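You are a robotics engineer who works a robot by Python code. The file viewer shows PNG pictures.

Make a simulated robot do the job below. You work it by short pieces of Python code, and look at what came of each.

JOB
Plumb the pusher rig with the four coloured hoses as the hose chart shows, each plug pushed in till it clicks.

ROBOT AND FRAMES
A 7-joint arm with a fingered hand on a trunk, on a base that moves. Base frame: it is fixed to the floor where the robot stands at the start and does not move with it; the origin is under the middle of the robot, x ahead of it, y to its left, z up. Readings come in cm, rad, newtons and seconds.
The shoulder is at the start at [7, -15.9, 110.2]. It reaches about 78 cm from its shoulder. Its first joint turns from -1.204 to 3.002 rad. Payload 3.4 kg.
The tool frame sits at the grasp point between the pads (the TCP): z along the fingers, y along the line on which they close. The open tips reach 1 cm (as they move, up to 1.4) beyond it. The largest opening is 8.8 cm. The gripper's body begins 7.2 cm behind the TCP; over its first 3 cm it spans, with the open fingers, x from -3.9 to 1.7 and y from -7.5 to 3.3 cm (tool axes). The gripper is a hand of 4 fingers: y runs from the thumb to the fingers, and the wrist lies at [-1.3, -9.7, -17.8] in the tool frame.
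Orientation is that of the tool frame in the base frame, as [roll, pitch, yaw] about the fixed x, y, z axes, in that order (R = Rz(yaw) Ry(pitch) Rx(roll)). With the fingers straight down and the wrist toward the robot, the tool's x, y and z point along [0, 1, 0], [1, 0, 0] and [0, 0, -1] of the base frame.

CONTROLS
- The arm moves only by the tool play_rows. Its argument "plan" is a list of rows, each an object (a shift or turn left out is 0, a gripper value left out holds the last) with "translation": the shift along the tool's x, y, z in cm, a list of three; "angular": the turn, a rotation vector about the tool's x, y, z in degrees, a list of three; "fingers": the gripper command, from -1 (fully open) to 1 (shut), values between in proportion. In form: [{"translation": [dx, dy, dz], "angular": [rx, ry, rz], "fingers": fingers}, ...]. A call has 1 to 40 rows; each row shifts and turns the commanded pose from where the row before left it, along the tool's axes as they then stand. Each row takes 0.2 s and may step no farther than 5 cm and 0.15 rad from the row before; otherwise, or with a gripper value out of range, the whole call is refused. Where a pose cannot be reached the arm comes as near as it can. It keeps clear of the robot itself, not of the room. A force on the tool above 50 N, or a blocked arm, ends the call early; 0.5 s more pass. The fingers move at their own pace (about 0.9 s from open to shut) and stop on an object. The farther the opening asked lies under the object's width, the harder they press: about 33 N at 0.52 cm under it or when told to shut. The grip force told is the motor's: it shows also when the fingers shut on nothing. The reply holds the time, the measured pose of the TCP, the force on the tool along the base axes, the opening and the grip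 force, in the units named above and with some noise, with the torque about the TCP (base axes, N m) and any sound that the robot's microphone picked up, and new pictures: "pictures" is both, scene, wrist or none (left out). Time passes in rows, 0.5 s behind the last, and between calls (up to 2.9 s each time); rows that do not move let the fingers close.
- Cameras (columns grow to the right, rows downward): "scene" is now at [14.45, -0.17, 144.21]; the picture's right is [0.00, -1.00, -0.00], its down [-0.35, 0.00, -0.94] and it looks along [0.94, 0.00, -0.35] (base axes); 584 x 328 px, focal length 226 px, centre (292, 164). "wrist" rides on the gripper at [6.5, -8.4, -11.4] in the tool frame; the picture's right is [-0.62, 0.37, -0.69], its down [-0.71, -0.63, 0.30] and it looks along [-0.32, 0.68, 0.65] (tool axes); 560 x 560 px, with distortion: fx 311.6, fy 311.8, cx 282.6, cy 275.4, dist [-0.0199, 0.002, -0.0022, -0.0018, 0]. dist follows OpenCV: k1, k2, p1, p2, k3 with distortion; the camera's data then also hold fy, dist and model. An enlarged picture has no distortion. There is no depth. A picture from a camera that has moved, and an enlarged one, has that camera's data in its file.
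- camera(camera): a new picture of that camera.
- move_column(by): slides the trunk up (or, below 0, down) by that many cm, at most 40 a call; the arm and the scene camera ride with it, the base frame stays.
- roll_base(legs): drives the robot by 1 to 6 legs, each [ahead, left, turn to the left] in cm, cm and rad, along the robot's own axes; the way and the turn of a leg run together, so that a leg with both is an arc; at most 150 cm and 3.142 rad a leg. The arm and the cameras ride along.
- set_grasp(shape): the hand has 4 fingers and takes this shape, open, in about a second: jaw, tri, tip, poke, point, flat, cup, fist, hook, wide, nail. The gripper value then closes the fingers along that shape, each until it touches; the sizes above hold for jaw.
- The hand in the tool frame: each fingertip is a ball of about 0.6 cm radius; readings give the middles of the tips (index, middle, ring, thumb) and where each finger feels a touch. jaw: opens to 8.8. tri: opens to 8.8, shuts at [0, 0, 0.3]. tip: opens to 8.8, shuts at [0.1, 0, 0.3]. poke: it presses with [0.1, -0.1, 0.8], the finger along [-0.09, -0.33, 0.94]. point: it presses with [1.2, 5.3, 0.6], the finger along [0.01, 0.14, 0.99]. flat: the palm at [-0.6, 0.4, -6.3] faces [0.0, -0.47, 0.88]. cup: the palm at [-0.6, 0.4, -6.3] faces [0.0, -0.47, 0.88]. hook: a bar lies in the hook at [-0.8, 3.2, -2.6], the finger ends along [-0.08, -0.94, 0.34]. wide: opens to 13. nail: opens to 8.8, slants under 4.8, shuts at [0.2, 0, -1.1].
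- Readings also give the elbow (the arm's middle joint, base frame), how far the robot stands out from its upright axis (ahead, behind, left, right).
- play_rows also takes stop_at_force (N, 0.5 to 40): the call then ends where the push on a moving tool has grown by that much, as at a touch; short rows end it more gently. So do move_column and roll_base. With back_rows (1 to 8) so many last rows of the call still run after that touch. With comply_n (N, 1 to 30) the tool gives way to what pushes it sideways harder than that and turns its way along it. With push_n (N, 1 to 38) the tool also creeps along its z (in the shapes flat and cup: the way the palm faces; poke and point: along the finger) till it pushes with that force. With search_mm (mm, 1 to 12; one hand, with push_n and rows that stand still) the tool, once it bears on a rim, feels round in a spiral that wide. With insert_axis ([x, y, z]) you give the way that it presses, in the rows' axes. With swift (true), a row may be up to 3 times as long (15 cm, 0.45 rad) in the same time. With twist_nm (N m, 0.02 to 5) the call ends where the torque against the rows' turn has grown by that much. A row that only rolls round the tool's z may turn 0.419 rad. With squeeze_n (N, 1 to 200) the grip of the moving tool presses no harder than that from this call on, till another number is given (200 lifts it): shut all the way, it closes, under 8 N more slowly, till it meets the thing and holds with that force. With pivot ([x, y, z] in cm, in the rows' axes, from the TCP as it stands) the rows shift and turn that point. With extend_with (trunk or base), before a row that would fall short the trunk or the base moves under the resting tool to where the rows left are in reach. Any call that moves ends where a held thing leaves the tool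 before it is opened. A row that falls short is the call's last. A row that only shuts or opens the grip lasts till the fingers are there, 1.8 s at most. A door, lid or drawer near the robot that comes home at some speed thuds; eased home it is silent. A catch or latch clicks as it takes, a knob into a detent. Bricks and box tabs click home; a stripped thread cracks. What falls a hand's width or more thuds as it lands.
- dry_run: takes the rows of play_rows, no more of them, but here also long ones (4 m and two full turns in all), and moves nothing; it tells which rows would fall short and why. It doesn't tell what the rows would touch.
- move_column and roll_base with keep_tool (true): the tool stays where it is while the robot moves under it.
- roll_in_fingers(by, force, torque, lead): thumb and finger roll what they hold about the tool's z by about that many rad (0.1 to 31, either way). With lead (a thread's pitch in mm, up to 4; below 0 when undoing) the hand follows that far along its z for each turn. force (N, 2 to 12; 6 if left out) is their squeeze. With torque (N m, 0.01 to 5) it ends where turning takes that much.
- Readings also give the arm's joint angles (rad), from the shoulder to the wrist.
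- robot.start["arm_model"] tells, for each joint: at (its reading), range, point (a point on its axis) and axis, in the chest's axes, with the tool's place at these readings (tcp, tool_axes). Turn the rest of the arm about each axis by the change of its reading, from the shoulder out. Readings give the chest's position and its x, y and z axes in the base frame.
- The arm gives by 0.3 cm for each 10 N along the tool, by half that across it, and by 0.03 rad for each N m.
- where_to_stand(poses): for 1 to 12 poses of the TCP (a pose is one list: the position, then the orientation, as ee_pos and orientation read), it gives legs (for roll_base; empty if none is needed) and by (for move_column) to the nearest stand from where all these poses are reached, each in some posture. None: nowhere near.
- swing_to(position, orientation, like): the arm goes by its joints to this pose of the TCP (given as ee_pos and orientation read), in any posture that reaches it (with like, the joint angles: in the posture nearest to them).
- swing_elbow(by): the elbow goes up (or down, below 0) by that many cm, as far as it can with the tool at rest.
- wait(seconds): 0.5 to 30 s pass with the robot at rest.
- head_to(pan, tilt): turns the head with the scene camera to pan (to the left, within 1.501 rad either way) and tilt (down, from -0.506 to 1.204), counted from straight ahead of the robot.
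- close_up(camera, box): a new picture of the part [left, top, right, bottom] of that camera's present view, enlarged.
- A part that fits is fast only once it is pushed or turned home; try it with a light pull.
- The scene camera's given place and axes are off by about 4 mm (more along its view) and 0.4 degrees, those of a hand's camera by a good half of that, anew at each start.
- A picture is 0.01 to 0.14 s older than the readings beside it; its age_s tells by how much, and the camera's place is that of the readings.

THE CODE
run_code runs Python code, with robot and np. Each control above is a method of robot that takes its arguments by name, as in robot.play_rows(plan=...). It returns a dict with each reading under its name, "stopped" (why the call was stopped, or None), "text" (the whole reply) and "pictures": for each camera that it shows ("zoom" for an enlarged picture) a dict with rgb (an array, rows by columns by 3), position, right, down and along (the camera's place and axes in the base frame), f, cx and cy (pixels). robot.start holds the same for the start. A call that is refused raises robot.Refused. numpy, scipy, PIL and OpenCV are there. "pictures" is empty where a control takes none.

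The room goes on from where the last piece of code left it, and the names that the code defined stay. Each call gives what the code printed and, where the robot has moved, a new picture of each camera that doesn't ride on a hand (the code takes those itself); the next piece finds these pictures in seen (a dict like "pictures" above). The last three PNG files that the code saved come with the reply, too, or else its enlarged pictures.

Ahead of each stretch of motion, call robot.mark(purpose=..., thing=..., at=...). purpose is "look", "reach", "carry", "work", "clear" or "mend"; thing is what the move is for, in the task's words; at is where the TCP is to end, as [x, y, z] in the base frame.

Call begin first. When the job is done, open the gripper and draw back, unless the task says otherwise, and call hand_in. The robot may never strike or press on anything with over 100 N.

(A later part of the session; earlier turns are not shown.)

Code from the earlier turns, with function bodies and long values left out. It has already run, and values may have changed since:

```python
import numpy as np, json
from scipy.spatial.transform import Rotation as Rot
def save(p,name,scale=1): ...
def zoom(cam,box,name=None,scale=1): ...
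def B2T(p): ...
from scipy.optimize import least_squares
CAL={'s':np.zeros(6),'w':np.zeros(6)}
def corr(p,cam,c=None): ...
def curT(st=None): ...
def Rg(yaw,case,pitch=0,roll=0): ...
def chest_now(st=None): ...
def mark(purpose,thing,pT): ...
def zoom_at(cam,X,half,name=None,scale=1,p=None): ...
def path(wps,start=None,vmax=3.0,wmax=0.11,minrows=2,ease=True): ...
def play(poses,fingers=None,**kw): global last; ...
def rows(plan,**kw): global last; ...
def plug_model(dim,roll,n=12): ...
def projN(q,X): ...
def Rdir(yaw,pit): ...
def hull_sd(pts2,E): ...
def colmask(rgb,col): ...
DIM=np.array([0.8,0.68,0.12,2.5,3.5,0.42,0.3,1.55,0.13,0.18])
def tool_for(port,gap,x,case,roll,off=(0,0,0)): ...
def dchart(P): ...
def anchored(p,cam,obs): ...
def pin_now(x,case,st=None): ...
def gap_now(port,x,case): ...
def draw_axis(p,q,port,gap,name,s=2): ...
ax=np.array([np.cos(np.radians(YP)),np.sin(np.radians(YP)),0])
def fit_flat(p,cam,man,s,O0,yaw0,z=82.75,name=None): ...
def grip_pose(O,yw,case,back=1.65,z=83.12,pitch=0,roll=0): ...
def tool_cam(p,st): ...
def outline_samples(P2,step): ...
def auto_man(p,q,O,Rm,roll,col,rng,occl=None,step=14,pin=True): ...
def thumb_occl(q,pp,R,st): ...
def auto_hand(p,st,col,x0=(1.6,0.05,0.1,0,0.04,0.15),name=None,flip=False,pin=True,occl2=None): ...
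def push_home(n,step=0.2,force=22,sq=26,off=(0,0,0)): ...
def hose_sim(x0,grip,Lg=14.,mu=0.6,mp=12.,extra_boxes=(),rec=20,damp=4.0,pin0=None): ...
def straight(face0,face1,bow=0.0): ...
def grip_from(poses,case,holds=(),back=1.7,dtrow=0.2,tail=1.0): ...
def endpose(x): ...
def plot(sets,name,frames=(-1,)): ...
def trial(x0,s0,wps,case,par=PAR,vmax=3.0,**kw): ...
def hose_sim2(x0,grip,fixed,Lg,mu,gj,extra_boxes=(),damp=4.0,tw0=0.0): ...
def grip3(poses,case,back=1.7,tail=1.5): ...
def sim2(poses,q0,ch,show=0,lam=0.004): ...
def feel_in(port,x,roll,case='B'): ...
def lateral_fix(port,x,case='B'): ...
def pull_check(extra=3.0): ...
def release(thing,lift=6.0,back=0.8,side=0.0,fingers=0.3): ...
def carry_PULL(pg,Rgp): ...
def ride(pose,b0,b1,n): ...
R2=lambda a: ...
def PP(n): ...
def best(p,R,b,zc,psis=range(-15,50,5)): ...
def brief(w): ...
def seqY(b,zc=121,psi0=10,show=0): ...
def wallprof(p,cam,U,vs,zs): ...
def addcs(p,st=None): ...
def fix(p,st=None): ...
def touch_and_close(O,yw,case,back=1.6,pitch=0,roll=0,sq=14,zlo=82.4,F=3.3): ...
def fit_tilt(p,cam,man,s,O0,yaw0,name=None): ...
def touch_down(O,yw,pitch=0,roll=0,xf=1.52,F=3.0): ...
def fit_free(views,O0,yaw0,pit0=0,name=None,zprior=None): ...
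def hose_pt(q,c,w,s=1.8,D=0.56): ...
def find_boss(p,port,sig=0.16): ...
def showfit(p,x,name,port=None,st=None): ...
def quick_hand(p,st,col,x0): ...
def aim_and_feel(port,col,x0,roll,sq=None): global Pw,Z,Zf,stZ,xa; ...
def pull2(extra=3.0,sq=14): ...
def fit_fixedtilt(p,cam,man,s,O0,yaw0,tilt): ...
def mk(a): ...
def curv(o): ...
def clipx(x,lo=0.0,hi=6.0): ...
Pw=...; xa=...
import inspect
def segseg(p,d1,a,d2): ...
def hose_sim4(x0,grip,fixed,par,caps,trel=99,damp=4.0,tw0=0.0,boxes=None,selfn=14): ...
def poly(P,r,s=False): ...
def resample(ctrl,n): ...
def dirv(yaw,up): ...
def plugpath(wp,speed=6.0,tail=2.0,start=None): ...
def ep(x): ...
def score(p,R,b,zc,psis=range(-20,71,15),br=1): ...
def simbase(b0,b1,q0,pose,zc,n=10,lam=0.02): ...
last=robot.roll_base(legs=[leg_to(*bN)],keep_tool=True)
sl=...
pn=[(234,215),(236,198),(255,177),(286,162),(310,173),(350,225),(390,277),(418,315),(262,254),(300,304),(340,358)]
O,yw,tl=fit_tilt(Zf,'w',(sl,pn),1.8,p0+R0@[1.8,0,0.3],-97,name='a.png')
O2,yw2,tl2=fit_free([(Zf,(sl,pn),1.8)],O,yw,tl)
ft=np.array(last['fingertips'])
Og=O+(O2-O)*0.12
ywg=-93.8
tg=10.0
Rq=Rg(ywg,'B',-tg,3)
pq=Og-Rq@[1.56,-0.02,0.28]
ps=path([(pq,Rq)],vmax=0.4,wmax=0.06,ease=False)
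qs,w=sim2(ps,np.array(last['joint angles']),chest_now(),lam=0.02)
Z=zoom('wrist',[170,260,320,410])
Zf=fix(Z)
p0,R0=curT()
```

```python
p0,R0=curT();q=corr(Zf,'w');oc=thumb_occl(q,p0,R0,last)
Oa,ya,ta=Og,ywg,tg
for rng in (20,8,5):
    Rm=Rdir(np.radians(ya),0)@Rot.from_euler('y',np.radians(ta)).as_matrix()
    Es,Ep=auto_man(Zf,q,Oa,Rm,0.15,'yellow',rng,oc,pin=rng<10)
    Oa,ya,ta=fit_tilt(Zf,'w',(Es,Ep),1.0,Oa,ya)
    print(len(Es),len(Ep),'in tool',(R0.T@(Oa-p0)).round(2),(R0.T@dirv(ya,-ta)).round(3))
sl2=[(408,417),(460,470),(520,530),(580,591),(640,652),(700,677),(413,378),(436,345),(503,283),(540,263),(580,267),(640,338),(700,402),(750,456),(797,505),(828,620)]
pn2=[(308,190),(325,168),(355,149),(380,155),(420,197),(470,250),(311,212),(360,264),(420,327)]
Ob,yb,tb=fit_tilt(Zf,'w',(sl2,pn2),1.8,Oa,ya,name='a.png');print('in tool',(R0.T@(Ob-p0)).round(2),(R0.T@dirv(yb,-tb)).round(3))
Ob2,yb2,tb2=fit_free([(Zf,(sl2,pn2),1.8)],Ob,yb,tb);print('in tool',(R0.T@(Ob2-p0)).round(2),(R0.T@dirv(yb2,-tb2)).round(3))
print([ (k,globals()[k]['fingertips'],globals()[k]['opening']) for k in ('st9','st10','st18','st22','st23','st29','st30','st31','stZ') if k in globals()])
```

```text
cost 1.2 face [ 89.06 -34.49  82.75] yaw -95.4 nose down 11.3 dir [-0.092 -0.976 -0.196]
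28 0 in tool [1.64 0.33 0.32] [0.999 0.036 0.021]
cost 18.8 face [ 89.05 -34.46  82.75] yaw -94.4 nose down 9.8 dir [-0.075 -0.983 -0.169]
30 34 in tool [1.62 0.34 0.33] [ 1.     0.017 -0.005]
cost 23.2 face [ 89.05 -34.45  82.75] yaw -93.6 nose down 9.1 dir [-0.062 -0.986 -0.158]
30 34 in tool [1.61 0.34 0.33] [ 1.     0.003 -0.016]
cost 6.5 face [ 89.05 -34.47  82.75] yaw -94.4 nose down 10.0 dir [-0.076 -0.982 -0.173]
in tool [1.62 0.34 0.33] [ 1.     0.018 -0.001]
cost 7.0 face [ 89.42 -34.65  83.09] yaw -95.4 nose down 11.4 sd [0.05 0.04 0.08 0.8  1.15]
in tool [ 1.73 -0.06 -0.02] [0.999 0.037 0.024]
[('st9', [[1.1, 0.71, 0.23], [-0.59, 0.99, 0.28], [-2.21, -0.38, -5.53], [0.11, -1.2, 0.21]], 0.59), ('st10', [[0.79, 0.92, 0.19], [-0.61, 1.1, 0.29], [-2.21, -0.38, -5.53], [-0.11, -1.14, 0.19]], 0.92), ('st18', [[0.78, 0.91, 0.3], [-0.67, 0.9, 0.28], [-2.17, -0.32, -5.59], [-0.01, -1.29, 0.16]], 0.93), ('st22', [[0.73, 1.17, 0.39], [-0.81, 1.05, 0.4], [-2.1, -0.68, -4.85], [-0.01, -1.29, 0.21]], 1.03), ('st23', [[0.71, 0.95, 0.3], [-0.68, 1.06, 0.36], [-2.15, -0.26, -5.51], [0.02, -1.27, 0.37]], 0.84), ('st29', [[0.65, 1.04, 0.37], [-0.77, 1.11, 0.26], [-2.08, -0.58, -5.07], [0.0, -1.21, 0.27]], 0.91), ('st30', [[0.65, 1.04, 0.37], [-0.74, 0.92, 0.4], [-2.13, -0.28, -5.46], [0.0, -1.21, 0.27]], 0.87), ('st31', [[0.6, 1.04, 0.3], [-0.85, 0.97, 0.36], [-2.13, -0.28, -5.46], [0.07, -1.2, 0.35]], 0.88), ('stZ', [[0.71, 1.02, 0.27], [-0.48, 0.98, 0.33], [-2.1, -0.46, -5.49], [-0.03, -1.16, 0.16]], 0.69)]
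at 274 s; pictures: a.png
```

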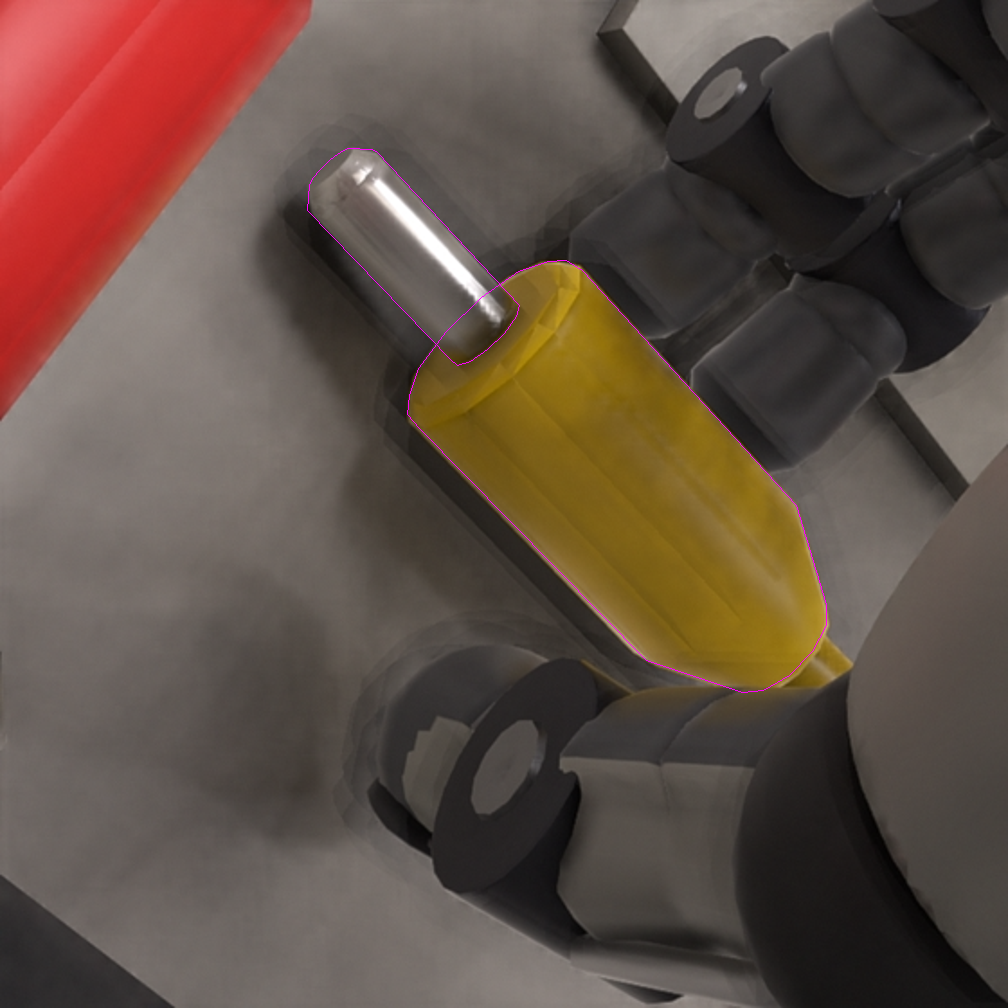

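```python
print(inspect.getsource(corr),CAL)
Ob2,yb2,tb2=fit_free([(corr(Zf,'w'),(sl2,pn2),1.8)],Ob,yb,tb);print('in tool',(R0.T@(Ob2-p0)).round(2),(R0.T@dirv(yb2,-tb2)).round(3))
Ob2,yb2,tb2=fit_free([(corr(Zf,'w'),(Es,Ep),1.0)],Ob,yb,tb);print('in tool',(R0.T@(Ob2-p0)).round(2),(R0.T@dirv(yb2,-tb2)).round(3))
print('camera-based TCP vs reading',(B2T(Z['position'])-B2T(Zf['position'])).round(2))
for k in ('x9','x10','x18','x22','x23','x29','x30','x31','xB','xP','xa'):
    if k in globals(): print(k,np.array(globals()[k])[:3].round(2),np.degrees(globals()[k][3:5]).round(1))
```

```text
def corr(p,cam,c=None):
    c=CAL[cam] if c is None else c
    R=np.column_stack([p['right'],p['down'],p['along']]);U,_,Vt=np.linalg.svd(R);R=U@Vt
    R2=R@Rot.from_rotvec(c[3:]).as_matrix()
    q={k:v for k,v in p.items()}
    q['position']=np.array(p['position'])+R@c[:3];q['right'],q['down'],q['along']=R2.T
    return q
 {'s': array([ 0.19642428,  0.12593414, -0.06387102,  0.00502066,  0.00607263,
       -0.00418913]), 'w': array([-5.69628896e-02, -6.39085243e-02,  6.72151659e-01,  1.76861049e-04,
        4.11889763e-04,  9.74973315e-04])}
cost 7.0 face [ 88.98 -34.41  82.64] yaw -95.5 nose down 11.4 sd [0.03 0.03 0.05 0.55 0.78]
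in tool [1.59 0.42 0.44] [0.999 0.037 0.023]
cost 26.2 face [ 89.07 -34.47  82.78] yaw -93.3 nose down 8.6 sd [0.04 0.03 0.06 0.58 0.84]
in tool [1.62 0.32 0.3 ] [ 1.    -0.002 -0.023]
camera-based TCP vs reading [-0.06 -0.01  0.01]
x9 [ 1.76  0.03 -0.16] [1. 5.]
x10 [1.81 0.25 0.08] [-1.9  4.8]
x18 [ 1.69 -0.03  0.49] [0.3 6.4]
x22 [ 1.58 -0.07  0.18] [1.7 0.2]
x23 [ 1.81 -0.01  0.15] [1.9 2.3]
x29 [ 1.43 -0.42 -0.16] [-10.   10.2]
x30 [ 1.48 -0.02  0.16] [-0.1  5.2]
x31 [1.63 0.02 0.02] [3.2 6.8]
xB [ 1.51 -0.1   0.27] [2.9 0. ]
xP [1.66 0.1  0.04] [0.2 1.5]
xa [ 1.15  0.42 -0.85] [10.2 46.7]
at 274 s; pictures: none, as the robot has not moved
```

```python
rows([{'translation':[0.05,0.36,0.03],'fingers':0.55},{'fingers':1.0},{'fingers':1.0}],squeeze_n=24)
Z=zoom('wrist',[150,220,310,380]);addcs(Z);Zf=fix(Z)
xh,ns,npn,cost=quick_hand(Zf,last,'yellow',(1.57,-0.03,0.28,0,0,0.15));print(ns,npn,cost);showfit(Zf,xh,'a.png')
```

```text
t 274.9 stopped None TCP [ 89.03 -33.01  83.29] x [-0.058 -0.983 -0.173] z [ 0.062  0.17  -0.984]
 F(T) [0.2 0.1 0.2] M [-0.   -0.01 -0.03] open 0.92 grip 23.8 tips [[0.82, 0.52, 0.35], [-0.67, 0.68, 0.37], [-2.14, -0.59, -4.74], [-0.11, -1.9, 0.21]]
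 q [ 2.466  1.407 -0.578  1.058  2.485  1.307 -0.492] psi 19.1 base [52.46 12.23  0.45] chest z 121.23 {'chart': (3.3, 'fore'), 'rig': (1.2, 'hand4'), 'wall': (28.2, 'fore'), 'head': (14.0, 'upper'), 'chest': (16.0, 'upper')}
  * mean force : [-0.28, 0.19, 0.2]
  * touch : [[0.82, 0.07, 0.44], [-0.71, 0.21, 0.39], None, [-0.05, -1.43, 0.25]]
  * joints allow a turn about the tool's z of : [3.84, -1.396]
23 31 13.340910842887126
in hand [ 1.51 -0.61  0.17] yaw,pitch,roll [-0.4  4.8 12.2] tip [ 3.11 -0.62  0.03]
at 275 s; pictures: scene, a.png
```

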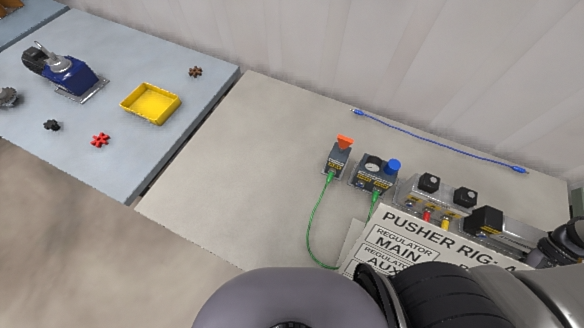

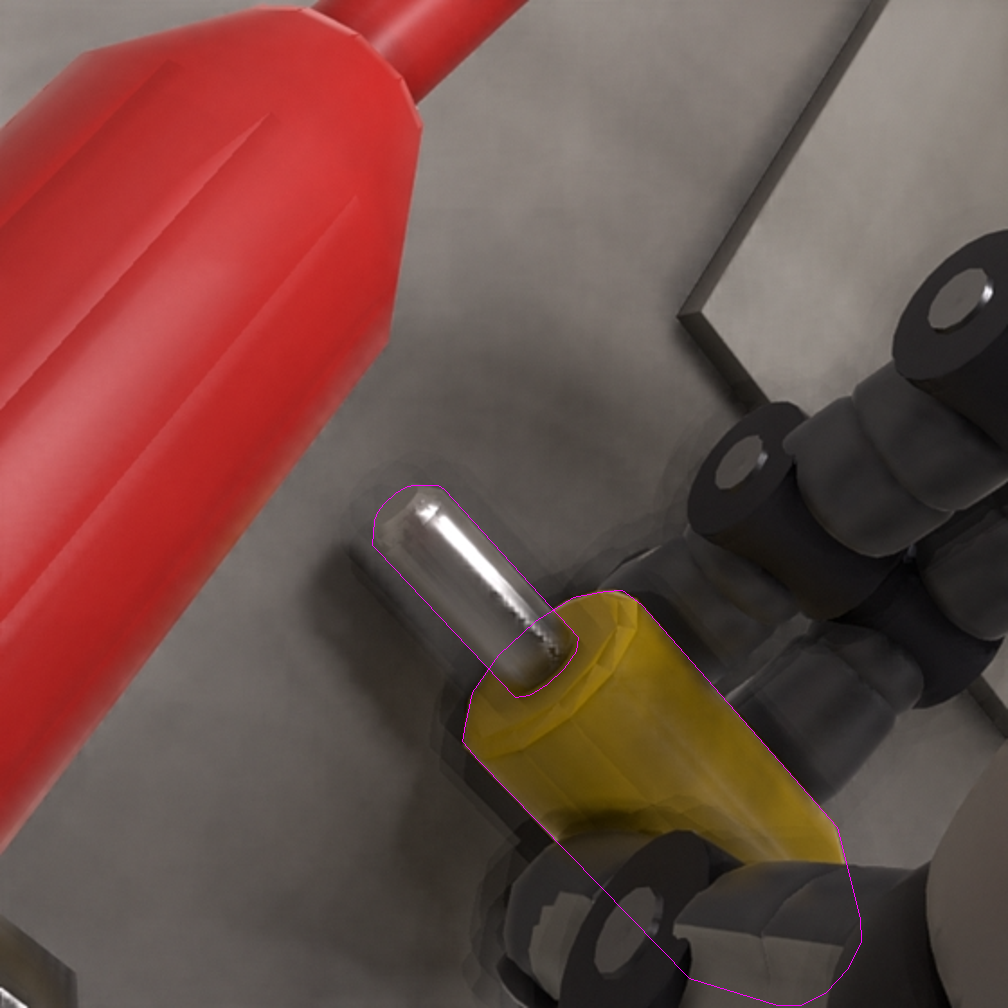

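```python
xP0=np.array([1.53,-0.05,0.22,0.0,0.04,0.15])
pe,Re=tool_for('PUSH',2.4,xP0,'B',14,(0,0,0.1))
p0,R0=curT()
wE=[((89.2,-32.4,85.6),Rg(-78,'B',-7,7)),((89.6,-30.5,87.6),Rg(-45,'B',-2,11)),((90.0,-27.2,87.5),Rg(-14,'B',-1,14)),(pe,Re)]
psE=path(wE,vmax=1.6,wmax=0.12);qs,w=sim2(psE,np.array(last['joint angles']),chest_now(),show=3,lam=0.02);print(len(psE),brief(w))
mark('carry','yellow hose plug to cylinder PUSH',pe)
play(path(wE[:1],vmax=1.2,wmax=0.1))
Z=zoom('wrist',[150,220,310,380]);addcs(Z);Zf=fix(Z)
xh,ns,npn,cost=quick_hand(Zf,last,'yellow',(1.52,-0.3,0.22,0,0.04,0.15));print(ns,npn,cost);showfit(Zf,xh,'a.png')
```

```text
2 [ 89.2 -32.4  85.6] [ 2.59  1.19 -0.84  1.34  2.51  1.05 -0.63] psi 8 jm (0.35, 5) chart (5.7, 'hand7') rig (1.6, 'hand4')
   5 [ 89.4 -31.4  87.1] [ 2.64  1.03 -0.93  1.59  2.38  0.8  -0.74] psi 4 jm (0.33, 1) chart (5.3, 'hand7') rig (2.9, 'hand4')
   8 [ 89.7 -30.   87.6] [ 2.58  0.9  -0.94  1.78  2.24  0.52 -0.82] psi -3 jm (0.39, 1) chart (4.9, 'hand7') rig (3.7, 'hand8')
   11 [ 89.9 -27.9  87.5] [ 2.5   0.8  -0.94  1.92  2.04  0.27 -0.84] psi -9 jm (0.47, 1) chart (4.4, 'fore') rig (4.1, 'hand8')
   14 [ 90.4 -25.2  87.4] [ 2.2   0.58 -0.9   2.02  1.9  -0.07 -0.78] psi -28 jm (0.5, 4) chart (3.9, 'fore') rig (3.3, 'cam')
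   15 [ 90.4 -24.8  87.3] [ 2.15  0.54 -0.9   2.03  1.94 -0.13 -0.82] psi -31 jm (0.48, 4) chart (3.9, 'fore') rig (2.8, 'cam')
16 {'chart': (3.9, 'fore', 13), 'rig': (1.1, 'hand4', 0), 'head': (14.0, 'upper', 0), 'jm': (0.33, 1, 5), '-step': (-0.14, '', 14)}
t 276.5 stopped None TCP [ 89.08 -32.29  85.5 ] x [ 0.217 -0.968 -0.126] z [ 0.092  0.148 -0.985]
 F(T) [ 0.2 -0.2  0. ] M [-0.03  0.02  0.  ] open 0.46 grip 24.0 tips [[0.55, 0.59, 0.34], [-0.64, 0.5, 0.42], [-2.14, -0.42, -5.49], [0.05, -1.6, 0.22]]
 q [ 2.578  1.173 -0.841  1.358  2.534  1.03  -0.641] psi 7.4 base [52.46 12.23  0.45] chest z 121.23 {'chart': (5.4, 'hand7'), 'rig': (1.7, 'hand4'), 'wall': (29.3, 'fore'), 'head': (14.0, 'upper'), 'chest': (15.6, 'upper')}
  * touch : [[0.52, 0.38, 0.25], [-0.65, 0.26, 0.24], None, [0.07, -1.29, 0.29]]
  * joints allow a turn about the tool's z of : [1.047, -1.047]
24 31 8.232493198805928
in hand [ 1.46 -0.35  0.31] yaw,pitch,roll [ 6.5  3.7 11.4] tip [ 3.05 -0.17  0.21]
at 276 s; pictures: scene, a.png
```

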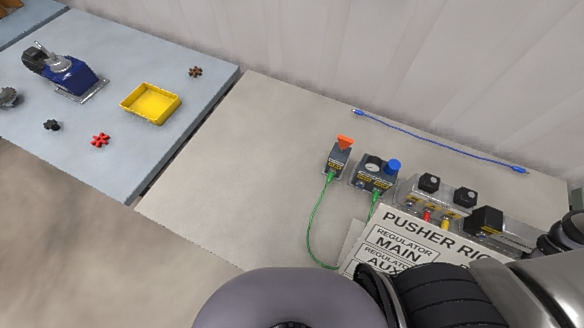

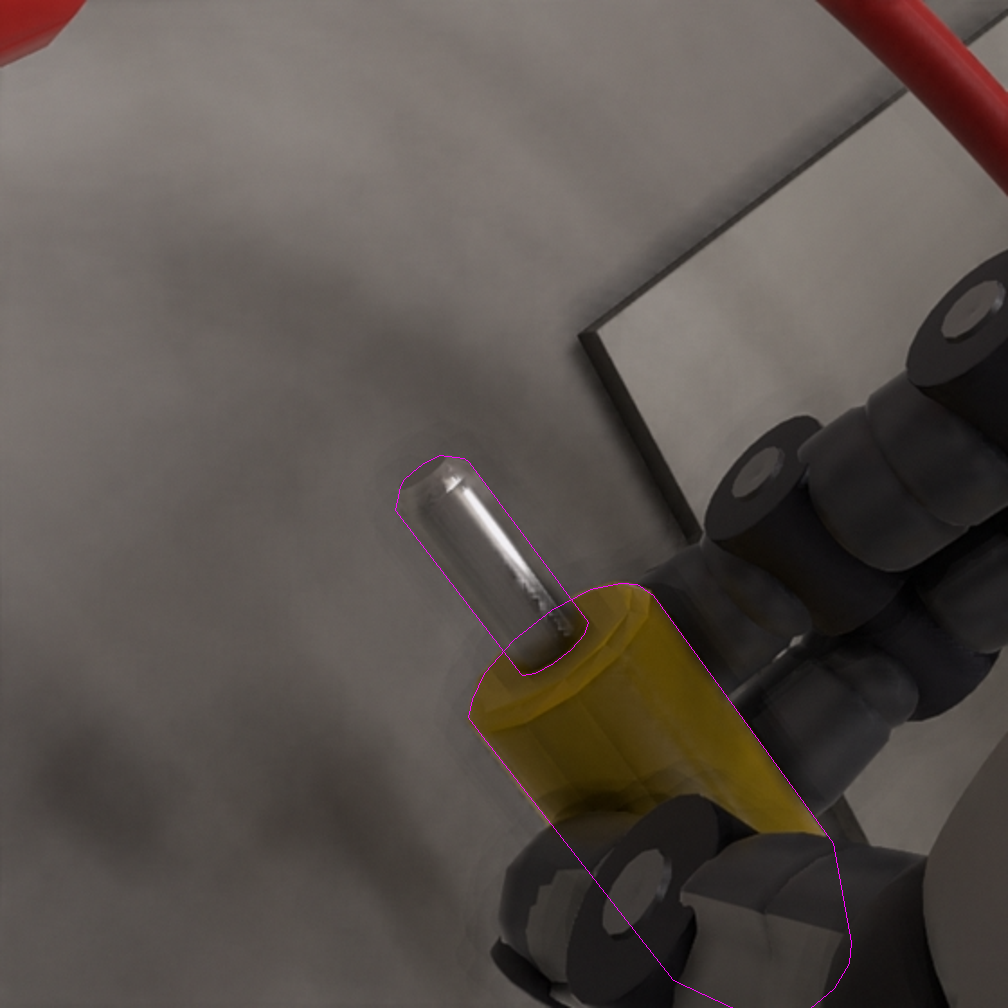

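```python
xP0=np.array([1.47,-0.25,0.25,0.1,0.05,0.2])
pe,Re=tool_for('PUSH',2.4,xP0,'B',15,(0,0,0.1))
wE=[((89.6,-30.8,87.7),Rg(-47,'B',-2,11)),((90.1,-27.6,87.6),Rg(-14,'B',-1,14)),(pe,Re)]
psE=path(wE,vmax=1.5,wmax=0.12);qs,w=sim2(psE,np.array(last['joint angles']),chest_now(),lam=0.02);print(len(psE),brief(w))
play(psE)
g=aim_and_feel('PUSH','yellow',xP0,15);print('g',g)
showfit(Zf,xa,'a.png',Pw,stZ)
Z=zoom('wrist',[150,220,310,380],'b.png',1.8)
```

```text
14 {'chart': (3.3, 'fore', 13), 'rig': (1.9, 'hand4', 0), 'head': (14.0, 'upper', 0), 'jm': (0.34, 5, 0), '-step': (-0.16, '', 11)}
t 279.8 stopped None TCP [ 90.58 -25.02  87.34] x [ 0.993  0.119 -0.02 ] z [-0.05   0.255 -0.966]
 F(T) [-0.  -0.5 -0.2] M [ 0.03 -0.01 -0.04] open 0.42 grip 24.4 tips [[0.94, 0.67, 0.43], [-0.82, 0.59, 0.4], [-2.14, -0.26, -5.54], [-0.15, -1.5, 0.18]]
 q [ 2.079  0.501 -0.93   2.04   1.993 -0.276 -0.916] psi -37.8 base [52.46 12.23  0.45] chest z 121.21 {'chart': (3.2, 'fore'), 'rig': (3.0, 'cam'), 'wall': (31.4, 'cam'), 'head': (14.0, 'upper'), 'chest': (12.6, 'upper')}
  * touch : [[0.98, 0.46, 0.26], [-0.77, 0.27, 0.43], None, [-0.17, -1.25, 0.24]]
  * joints allow a turn about the tool's z of : [0.0, -2.793]
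fit 23 32 11.3 port-PP [ 0.02  0.1  -0.01] e [ 0.03 -0.01  0.01] sane True
t 282.7 stopped stopped in row 7: the force on the tool changed by as much as was asked; the commanded pose now lies on the row's line, as far along as the tool got TCP [ 91.51 -25.27  87.2 ] x [ 0.986  0.152 -0.064] z [-0.103  0.26  -0.96 ]
 F(T) [-2.9 -0.6 -1.2] M [ 0.02  0.02 -0.05] open 0.5 grip 23.6 tips [[0.7, 0.6, 0.37], [-0.83, 0.52, 0.35], [-2.14, -0.26, -5.54], [-0.13, -1.64, 0.15]]
 q [ 2.208  0.599 -0.894  1.977  1.752 -0.094 -0.813] psi -27.0 base [52.46 12.22  0.45] chest z 121.19 {'chart': (4.7, 'fore'), 'rig': (2.2, 'hand9'), 'wall': (30.1, 'cam'), 'head': (14.0, 'upper'), 'chest': (13.2, 'upper')}
  * touch : [[0.7, 0.41, 0.29], [-0.8, 0.17, 0.35], None, [-0.11, -1.36, 0.15]]
  * joints allow a turn about the tool's z of : [0.0, 0.0]
  * stopped in row 7 : the force on the tool changed by as much as was asked; the commanded pose now lies on the row's line, as far along as the tool got
 face-port [-1.56 -0.21  0.03] dir [ 1.     0.005 -0.002] tip lateral [-0.2   0.03]
g 1.5636167865051362
in hand [ 1.4  -0.28  0.22] yaw,pitch,roll [ 7.2  5.7 10.3] tip [ 2.98 -0.08  0.06]
at 283 s; pictures: scene, a.png, b.png
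```

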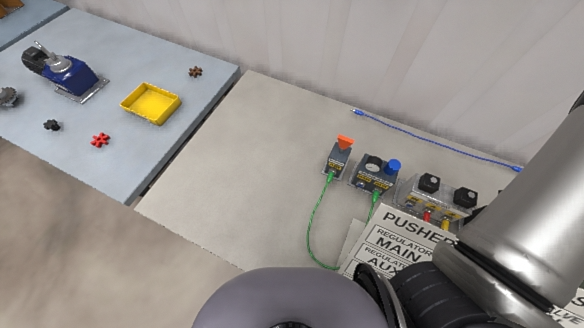

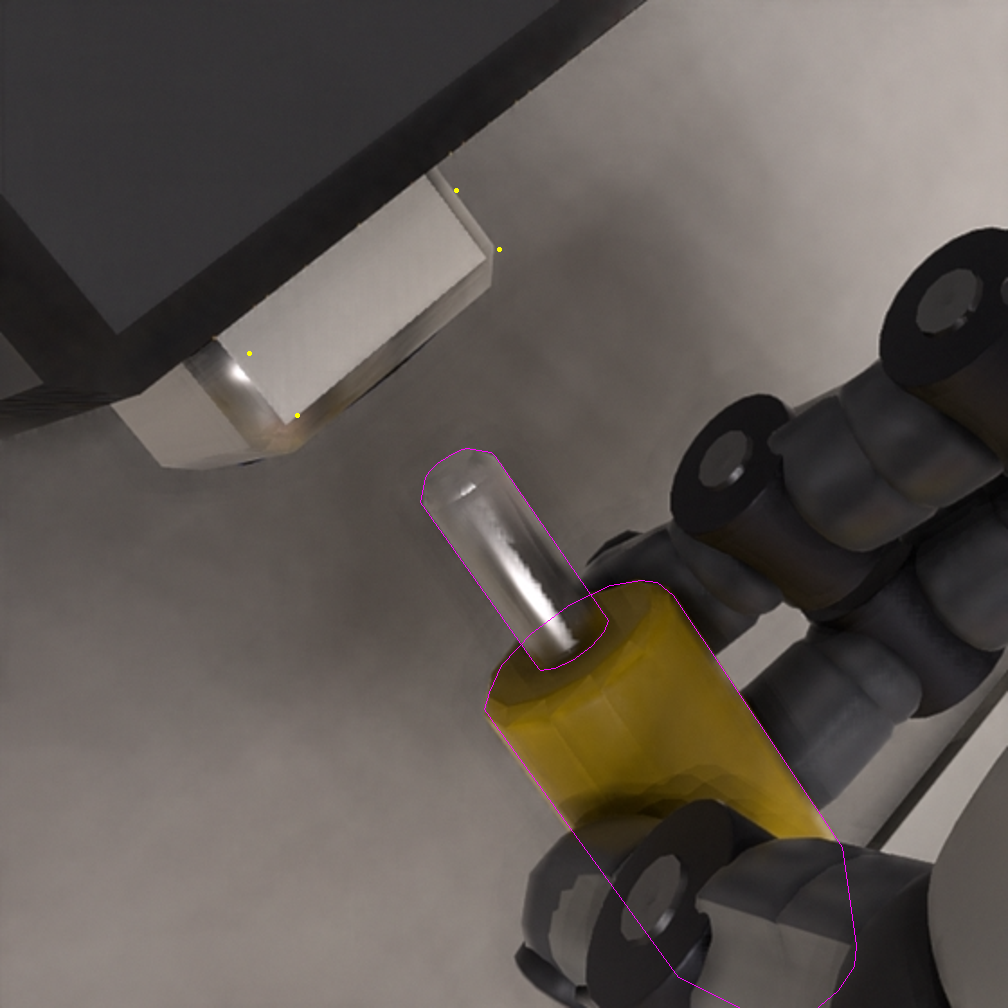

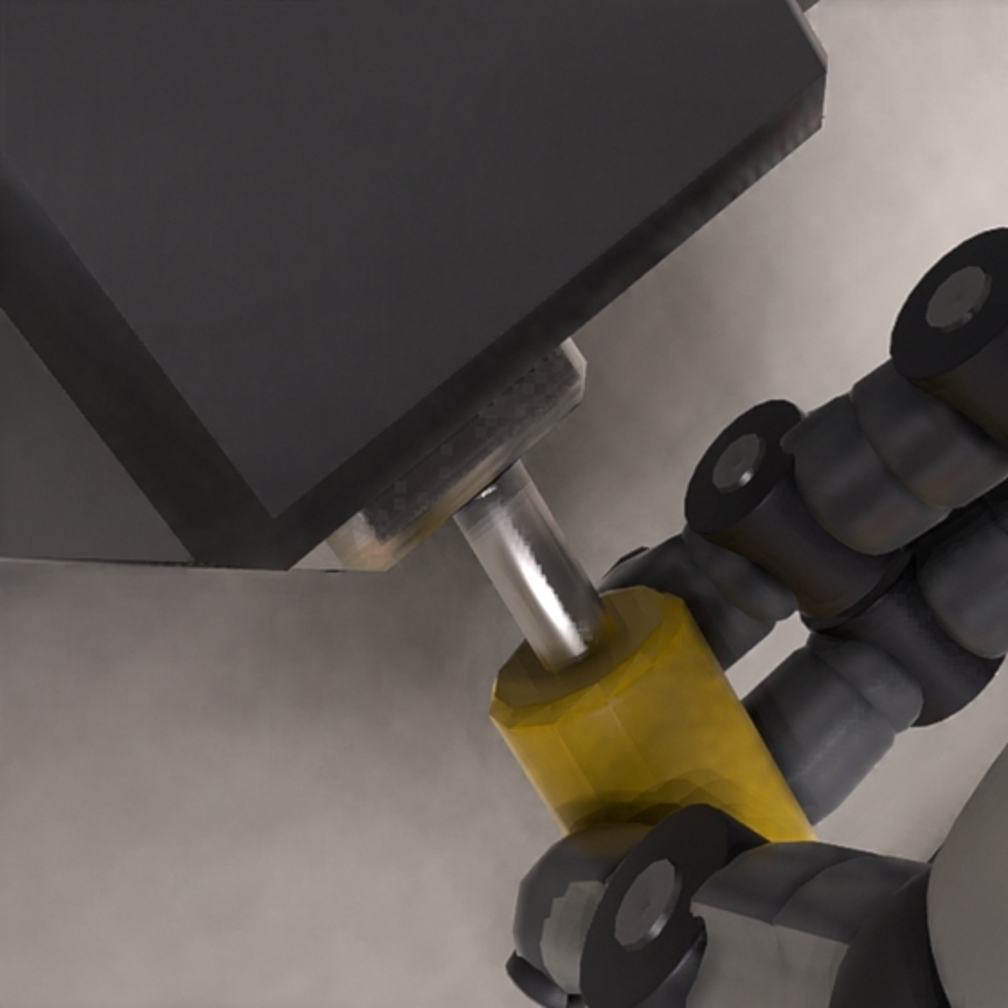

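```python
addcs(Z);Zf=fix(Z);Pw0=Pw.copy()
xb,ns,npn,cost=quick_hand(Zf,last,'yellow',xa);print(ns,npn,cost)
e=0.5*(B2T(Z['position'])-B2T(Zf['position']));Pw=find_boss(Zf,PP('PUSH')-e);print('port-PP',(Pw-PP('PUSH')).round(2),'e',e.round(2))
showfit(Zf,xb,'a.png',Pw);gap_now(Pw,xb,'B');gap_now(PP('PUSH'),xb,'B');gap_now(Pw0,xb,'B')
```

```text
23 30 21.43891767379122
port-PP [ 0.03  0.09 -0.08] e [-0.06 -0.02  0.08]
in hand [ 1.34 -0.32  0.1 ] yaw,pitch,roll [ 5.  13.7  4.4] tip [ 2.88 -0.19 -0.28]
 face-port [-1.62 -0.19  0.24] dir [0.99  0.005 0.142] tip lateral [-0.18  0.47]
 face-port [-1.6  -0.1   0.16] dir [0.99  0.005 0.142] tip lateral [-0.1   0.39]
 face-port [-1.62 -0.2   0.16] dir [0.99  0.005 0.142] tip lateral [-0.19  0.39]
at 283 s; pictures: a.png
```

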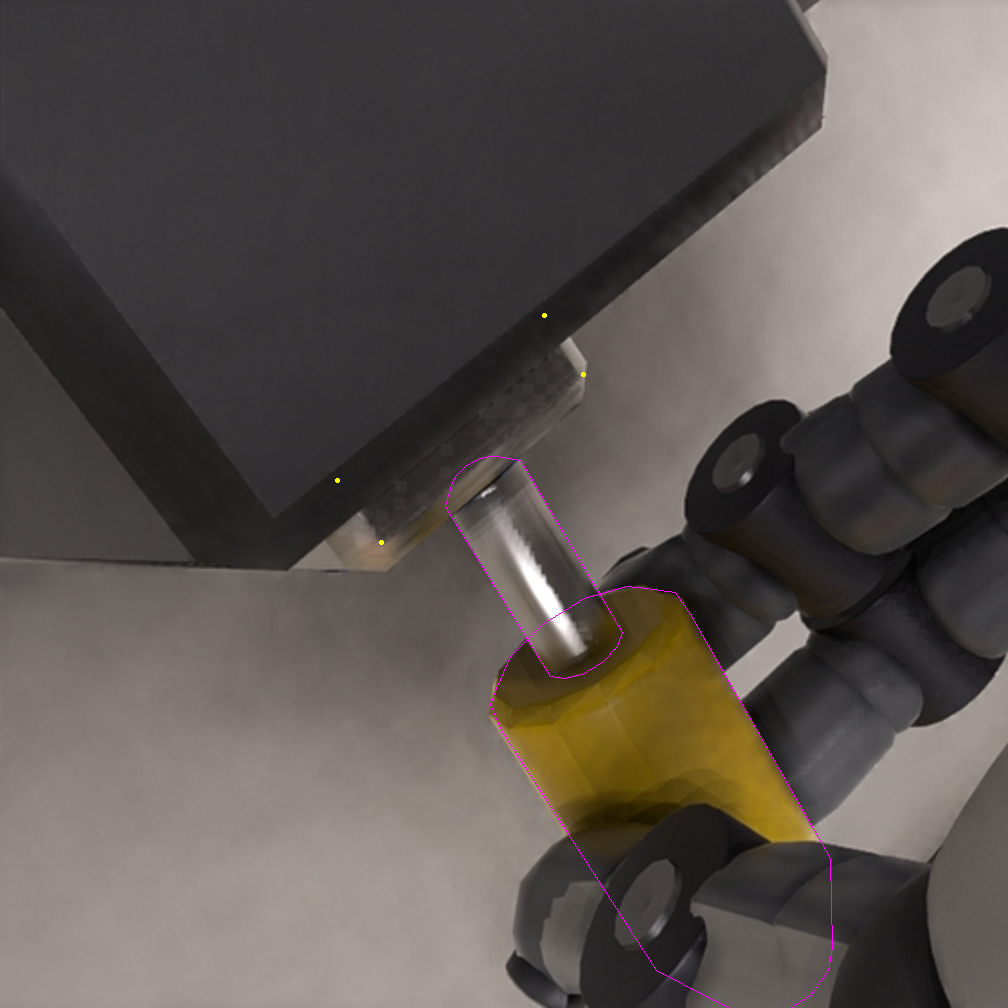

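```python
slb=[(489,712),(515,752),(540,791),(563,827),(497,680),(512,657),(527,640),(606,593),(640,586),(665,592),(684,600),(720,665),(760,738),(812,834)]
pnb=[(454,518),(480,560),(505,601),(525,635),(524,463),(550,507),(575,550),(598,589)]
def hand_fit(Zf,st,sl,pn,x0,s=1.8,pri=(0.05,0.12,5,7)):
    pp,R=curT(st);q=corr(Zf,'w');ft=np.array(st['fingertips']);ym=((ft[0,1]+ft[1,1])/2+ft[3,1])/2-0.02
    def f(x):
        r=[];Rm=Rdir(x[3],x[4])
        for M,E in zip(plug_model(DIM,x[5]),(sl,pn)):
            r+=list(hull_sd(projN(q,pp+(x[:3]+M@Rm.T)@R.T),np.array(E)/s)/0.9)
        d=Rm[:,0];c=x[:3]-d*x[0]/d[0]
        return np.array(r+[(c[1]-ym)/pri[0],(c[2]-0.28)/pri[1],(x[3]-x0[3])/np.radians(pri[2]),(x[4]-x0[4])/np.radians(pri[3])])
    bs=sorted((least_squares(f,np.r_[x0[:5],ro]) for ro in (0,0.13,0.26,0.39)),key=lambda s:s.cost)
    for b in bs: print(round(b.cost,1),b.x[:3].round(2),np.degrees(b.x[3:]).round(1))
    b=bs[0];print('sd',(np.sqrt(np.diag(np.linalg.pinv(b.jac.T@b.jac)))*[1,1,1,57,57,57]).round(2));return b.x
xb=hand_fit(Zf,last,slb,pnb,xa);showfit(Zf,xb,'a.png',Pw);gap_now(Pw,xb,'B');gap_now(Pw0,xb,'B')
Zs=zoom_at('scene',PP('PUSH'),30,'b.png',1.5)
```

```text
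6.3 [ 1.36 -0.26  0.18] [10.1  8.7 13.9]
6.3 [ 1.36 -0.26  0.18] [10.1  8.7 13.9]
6.5 [ 1.39 -0.34  0.07] [ 8.7 10.5  9.5]
6.5 [ 1.39 -0.34  0.07] [ 8.7 10.5  9.5]
sd [0.02 0.03 0.05 1.2  1.45 1.71]
in hand [ 1.36 -0.26  0.18] yaw,pitch,roll [10.1  8.7 13.9] tip [ 2.92  0.02 -0.06]
 face-port [-1.6  -0.23  0.14] dir [ 0.998 -0.057  0.036] tip lateral [-0.32  0.2 ]
 face-port [-1.59 -0.24  0.07] dir [ 0.998 -0.057  0.036] tip lateral [-0.33  0.12]
at 283 s; pictures: a.png, b.png
```

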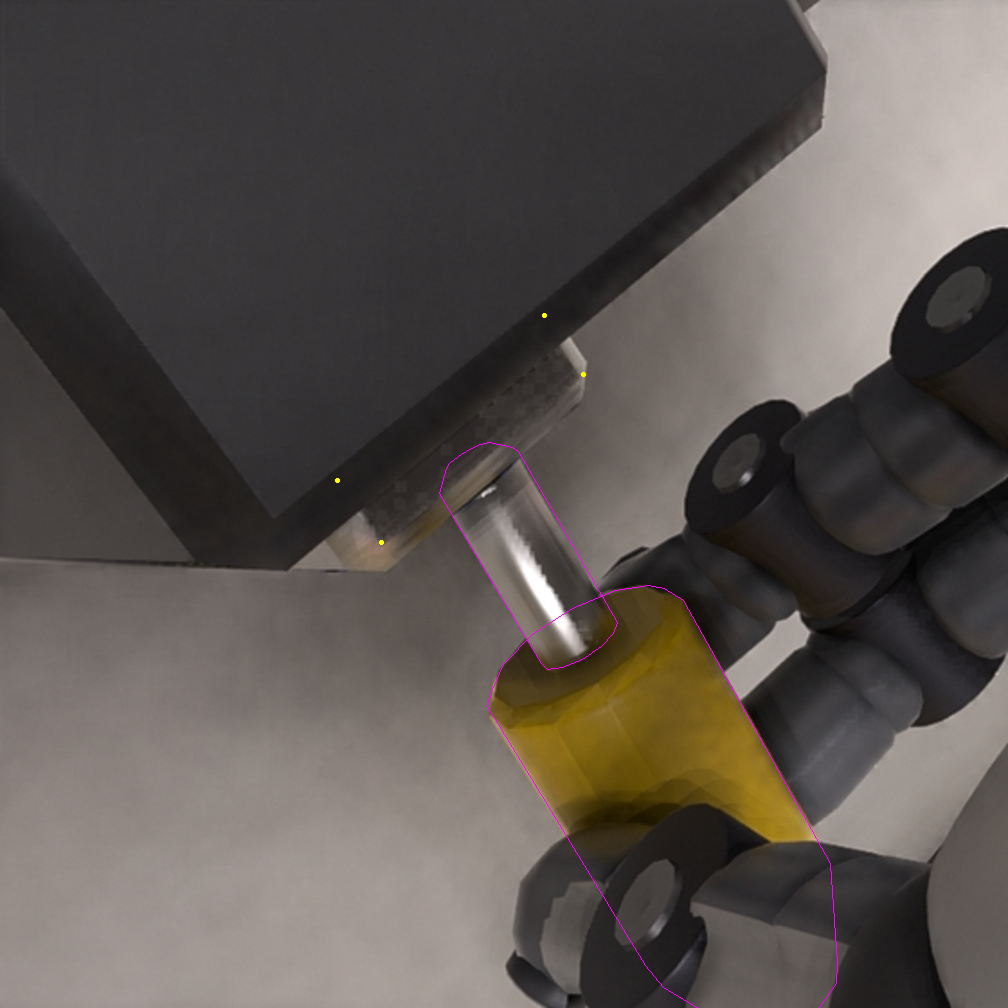

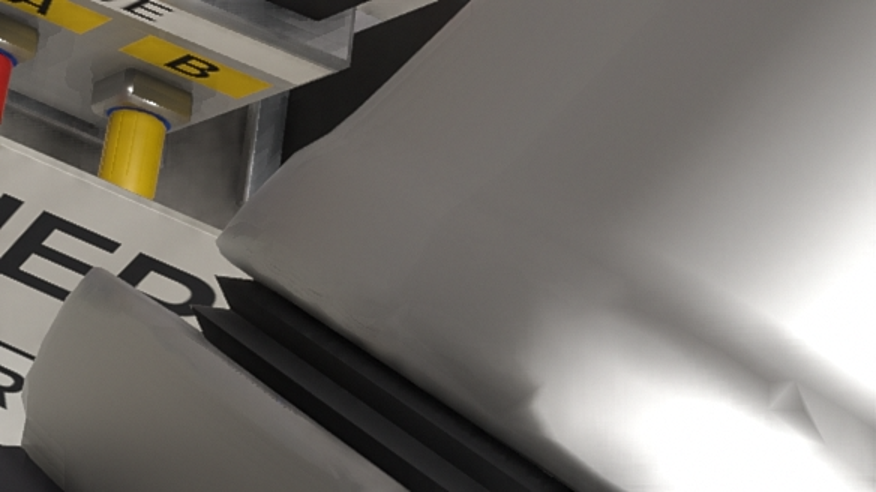

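```python
print('commanded was',tool_for(Pw0,1.5,xa,'B',15)[0].round(2))
p0,R0=curT();Pm=(Pw+Pw0)/2;xm=(xa+xb)/2
O_,d_,t_=pin_now(xm,'B');sh=np.r_[0,(Pm-t_)[1:]];print('shift',sh.round(2))
mark('work','yellow hose plug into cylinder PUSH',p0+sh+ax*1.6)
play([(p0-ax*0.35,R0),(p0-ax*0.5+sh*0.7,R0),(p0-ax*0.45+sh,R0)])
Z=zoom('wrist',[150,220,310,380]);addcs(Z);Zf=fix(Z);stZ=last
xc,ns,npn,cost=quick_hand(Zf,last,'yellow',xm);e=0.5*(B2T(Z['position'])-B2T(Zf['position']));Pw=find_boss(Zf,PP('PUSH')-e);print(ns,npn,round(cost,1),'port-PP',(Pw-PP('PUSH')).round(2),e.round(2))
gap_now(Pw,xc,'B');O_,d_,t_=pin_now(xc,'B');sh=np.r_[0,(Pw-t_)[1:]]
if cost<16 and np.abs(sh).max()<0.3:
    p0,R0=curT();sh=sh*0.8 if np.linalg.norm(sh)>0.05 else sh*0
    play([(p0+sh+ax*s_,R0) for s_ in np.arange(0.1,1.7,0.25)],stop_at_force=5);g=gap_now(Pw,xc,'B');print('g',g)
showfit(Zf,xc,'a.png',Pw,stZ)
Z=zoom('wrist',[150,220,310,380],'b.png',1.8)
```

```text
commanded was [ 91.57 -25.08  87.17]
shift [ 0.    0.26 -0.12]
t 283.9 stopped None TCP [ 91.   -24.95  87.12] x [ 0.986  0.154 -0.063] z [-0.102  0.26  -0.96 ]
 F(T) [-0.3 -0.3 -0.3] M [ 0.03  0.01 -0.04] open 0.51 grip 24.3 tips [[0.37, 0.59, 0.26], [-0.83, 0.52, 0.35], [-2.14, -0.26, -5.54], [0.04, -1.66, 0.19]]
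 q [ 2.142  0.553 -0.897  1.998  1.841 -0.164 -0.853] psi -31.7 base [52.46 12.23  0.45] chest z 121.19 {'chart': (4.3, 'fore'), 'rig': (2.2, 'cam'), 'wall': (30.5, 'cam'), 'head': (14.0, 'upper'), 'chest': (13.0, 'upper')}
  * touch : [[0.4, 0.35, 0.27], [-0.71, 0.19, 0.34], None, [-0.09, -1.3, 0.21]]
  * joints allow a turn about the tool's z of : [0.0, -2.967]
22 31 11.3 port-PP [-0.08  0.08 -0.01] [ 0.07 -0.04  0.01]
 face-port [-1.98  0.09  0.12] dir [ 0.997 -0.061  0.056] tip lateral [-0.    0.21]
t 285.7 stopped stopped in row 6: the force on the tool changed by as much as was asked; the commanded pose now lies on the row's line, as far along as the tool got TCP [ 91.64 -25.    86.86] x [ 0.986  0.152 -0.064] z [-0.103  0.26  -0.96 ]
 F(T) [-1.4 -0.1  0.1] M [-0.02  0.05  0.01] open 0.47 grip 23.9 tips [[0.76, 0.44, 0.32], [-0.83, 0.52, 0.35], [-2.14, -0.26, -5.54], [-0.38, -1.74, 0.26]]
 q [ 2.189  0.59  -0.881  1.976  1.77  -0.101 -0.813] psi -27.5 base [52.46 12.23  0.45] chest z 121.14 {'chart': (4.8, 'fore'), 'rig': (2.0, 'hand9'), 'wall': (29.9, 'cam'), 'head': (14.0, 'upper'), 'chest': (13.2, 'upper')}
  * touch : [[0.79, 0.19, 0.39], [-0.85, 0.3, 0.26], None, [-0.4, -1.23, 0.19]]
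  * joints allow a turn about the tool's z of : [0.0, 0.0]
  * stopped in row 6 : the force on the tool changed by as much as was asked; the commanded pose now lies on the row's line, as far along as the tool got
 face-port [-1.33  0.04 -0.14] dir [ 0.997 -0.063  0.055] tip lateral [-0.06 -0.05]
g 1.3343496020706311
in hand [ 1.37 -0.29  0.05] yaw,pitch,roll [10.2  9.8  4.6] tip [ 2.92 -0.01 -0.22]
at 286 s; pictures: scene, a.png, b.png
```

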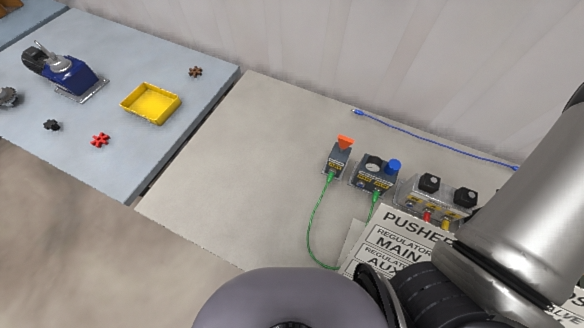

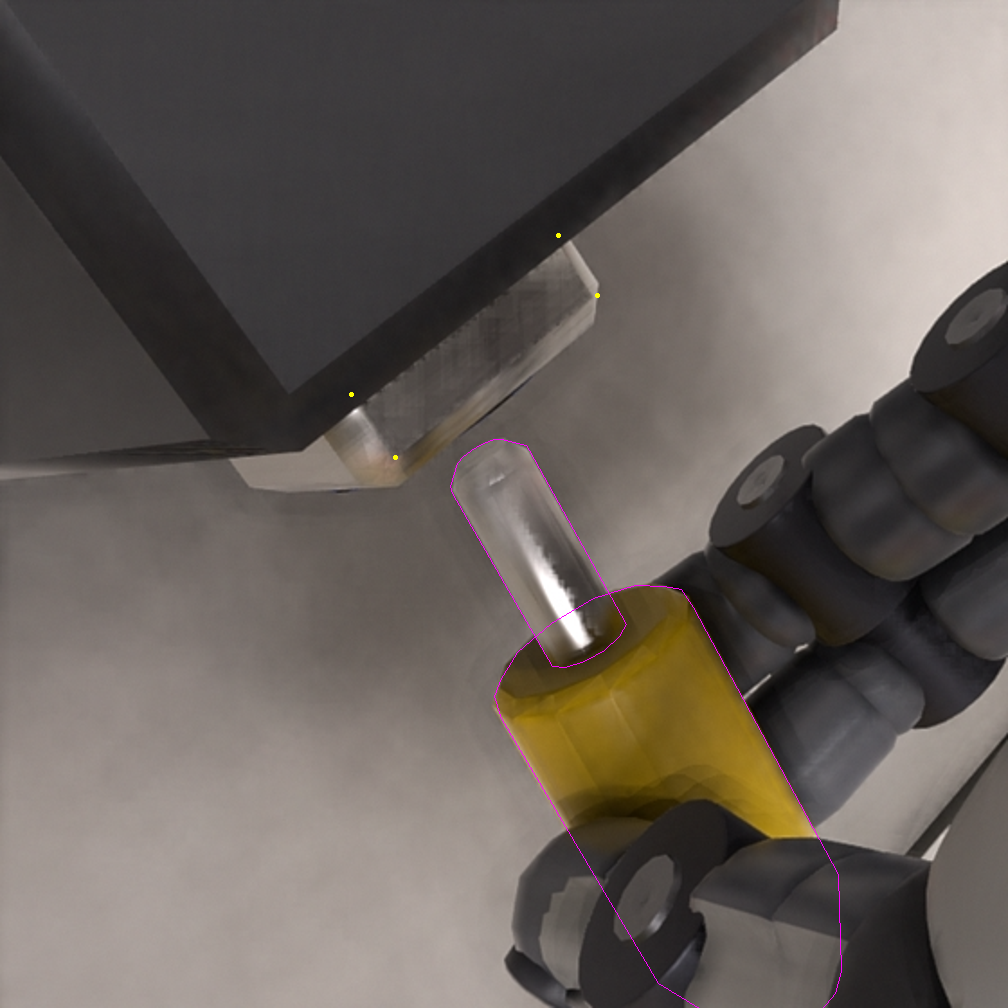

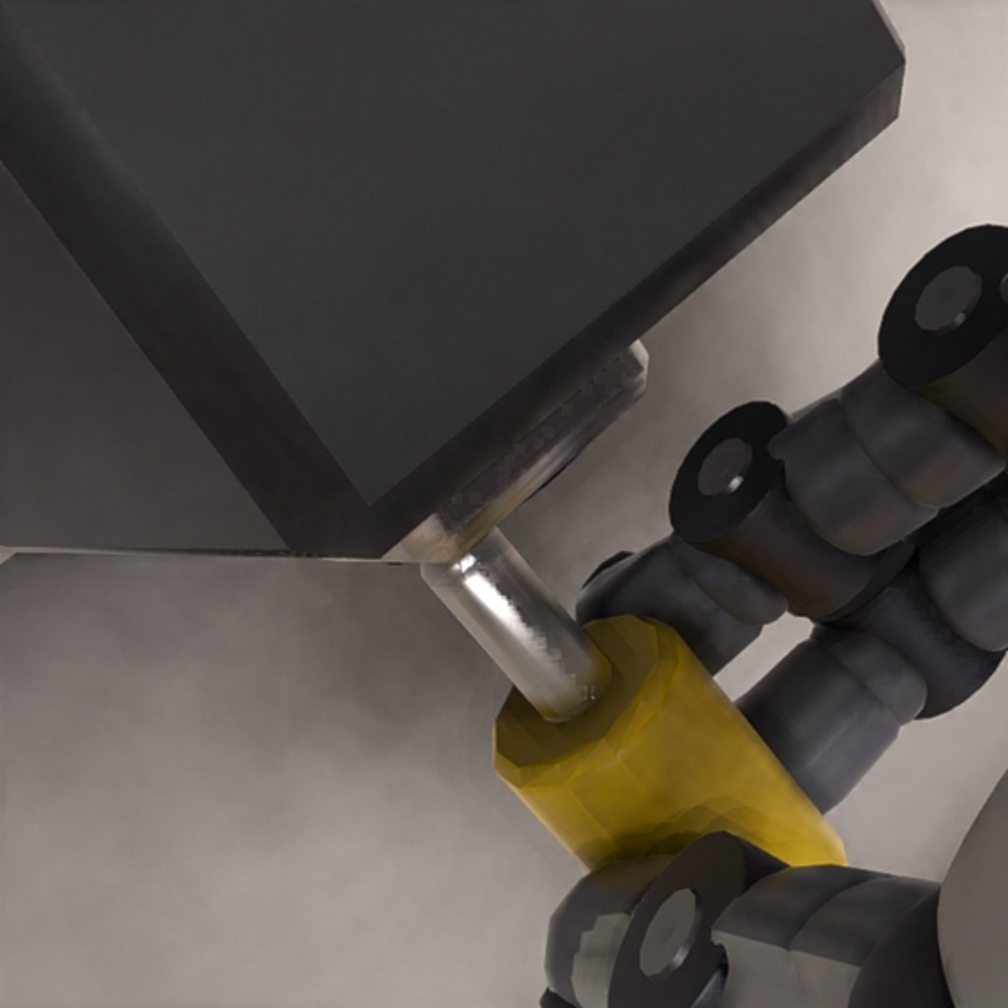

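```python
Zd=Z;addcs(Z);Zdf=fix(Z);stD=last
sld=[(495,768),(520,798),(550,833),(580,867),(495,727),(512,690),(586,626),(625,615),(660,620),(678,630),(720,683),(770,745),(820,807),(838,832),(846,860)]
pnd=[(422,578),(460,624),(500,671),(498,529),(540,577),(578,619)]
xd=hand_fit(Zdf,last,sld,pnd,np.array([1.25,-0.6,0.3,0,0,0.15]),pri=(0.1,0.2,10,12))
e=0.5*(B2T(Z['position'])-B2T(Zdf['position']));Pd=find_boss(Zdf,PP('PUSH')-e);print((Pd-PP('PUSH')).round(2),e.round(2))
showfit(Zdf,xd,'a.png',Pd);gap_now(Pd,xd,'B')
Z2=zoom('wrist',[195,275,275,355],'b.png',1.8)
```

```text
4.6 [ 1.26 -0.71 -0.07] [-4.9 13.8 18.2]
4.6 [ 1.26 -0.71 -0.07] [ -4.9  13.8 -11.8]
4.6 [ 1.26 -0.71 -0.07] [ -4.9  13.8 -11.8]
4.6 [ 1.26 -0.71 -0.07] [-4.9 13.8 18.2]
sd [0.03 0.05 0.08 0.73 0.88 2.89]
[ 0.04  0.13 -0.02] [-0.05 -0.05  0.02]
in hand [ 1.26 -0.71 -0.07] yaw,pitch,roll [-4.9 13.8 18.2] tip [ 2.81 -0.85 -0.45]
 face-port [-1.61  0.35  0.11] dir [0.968 0.165 0.191] tip lateral [0.62 0.41]
at 286 s; pictures: a.png, b.png
```

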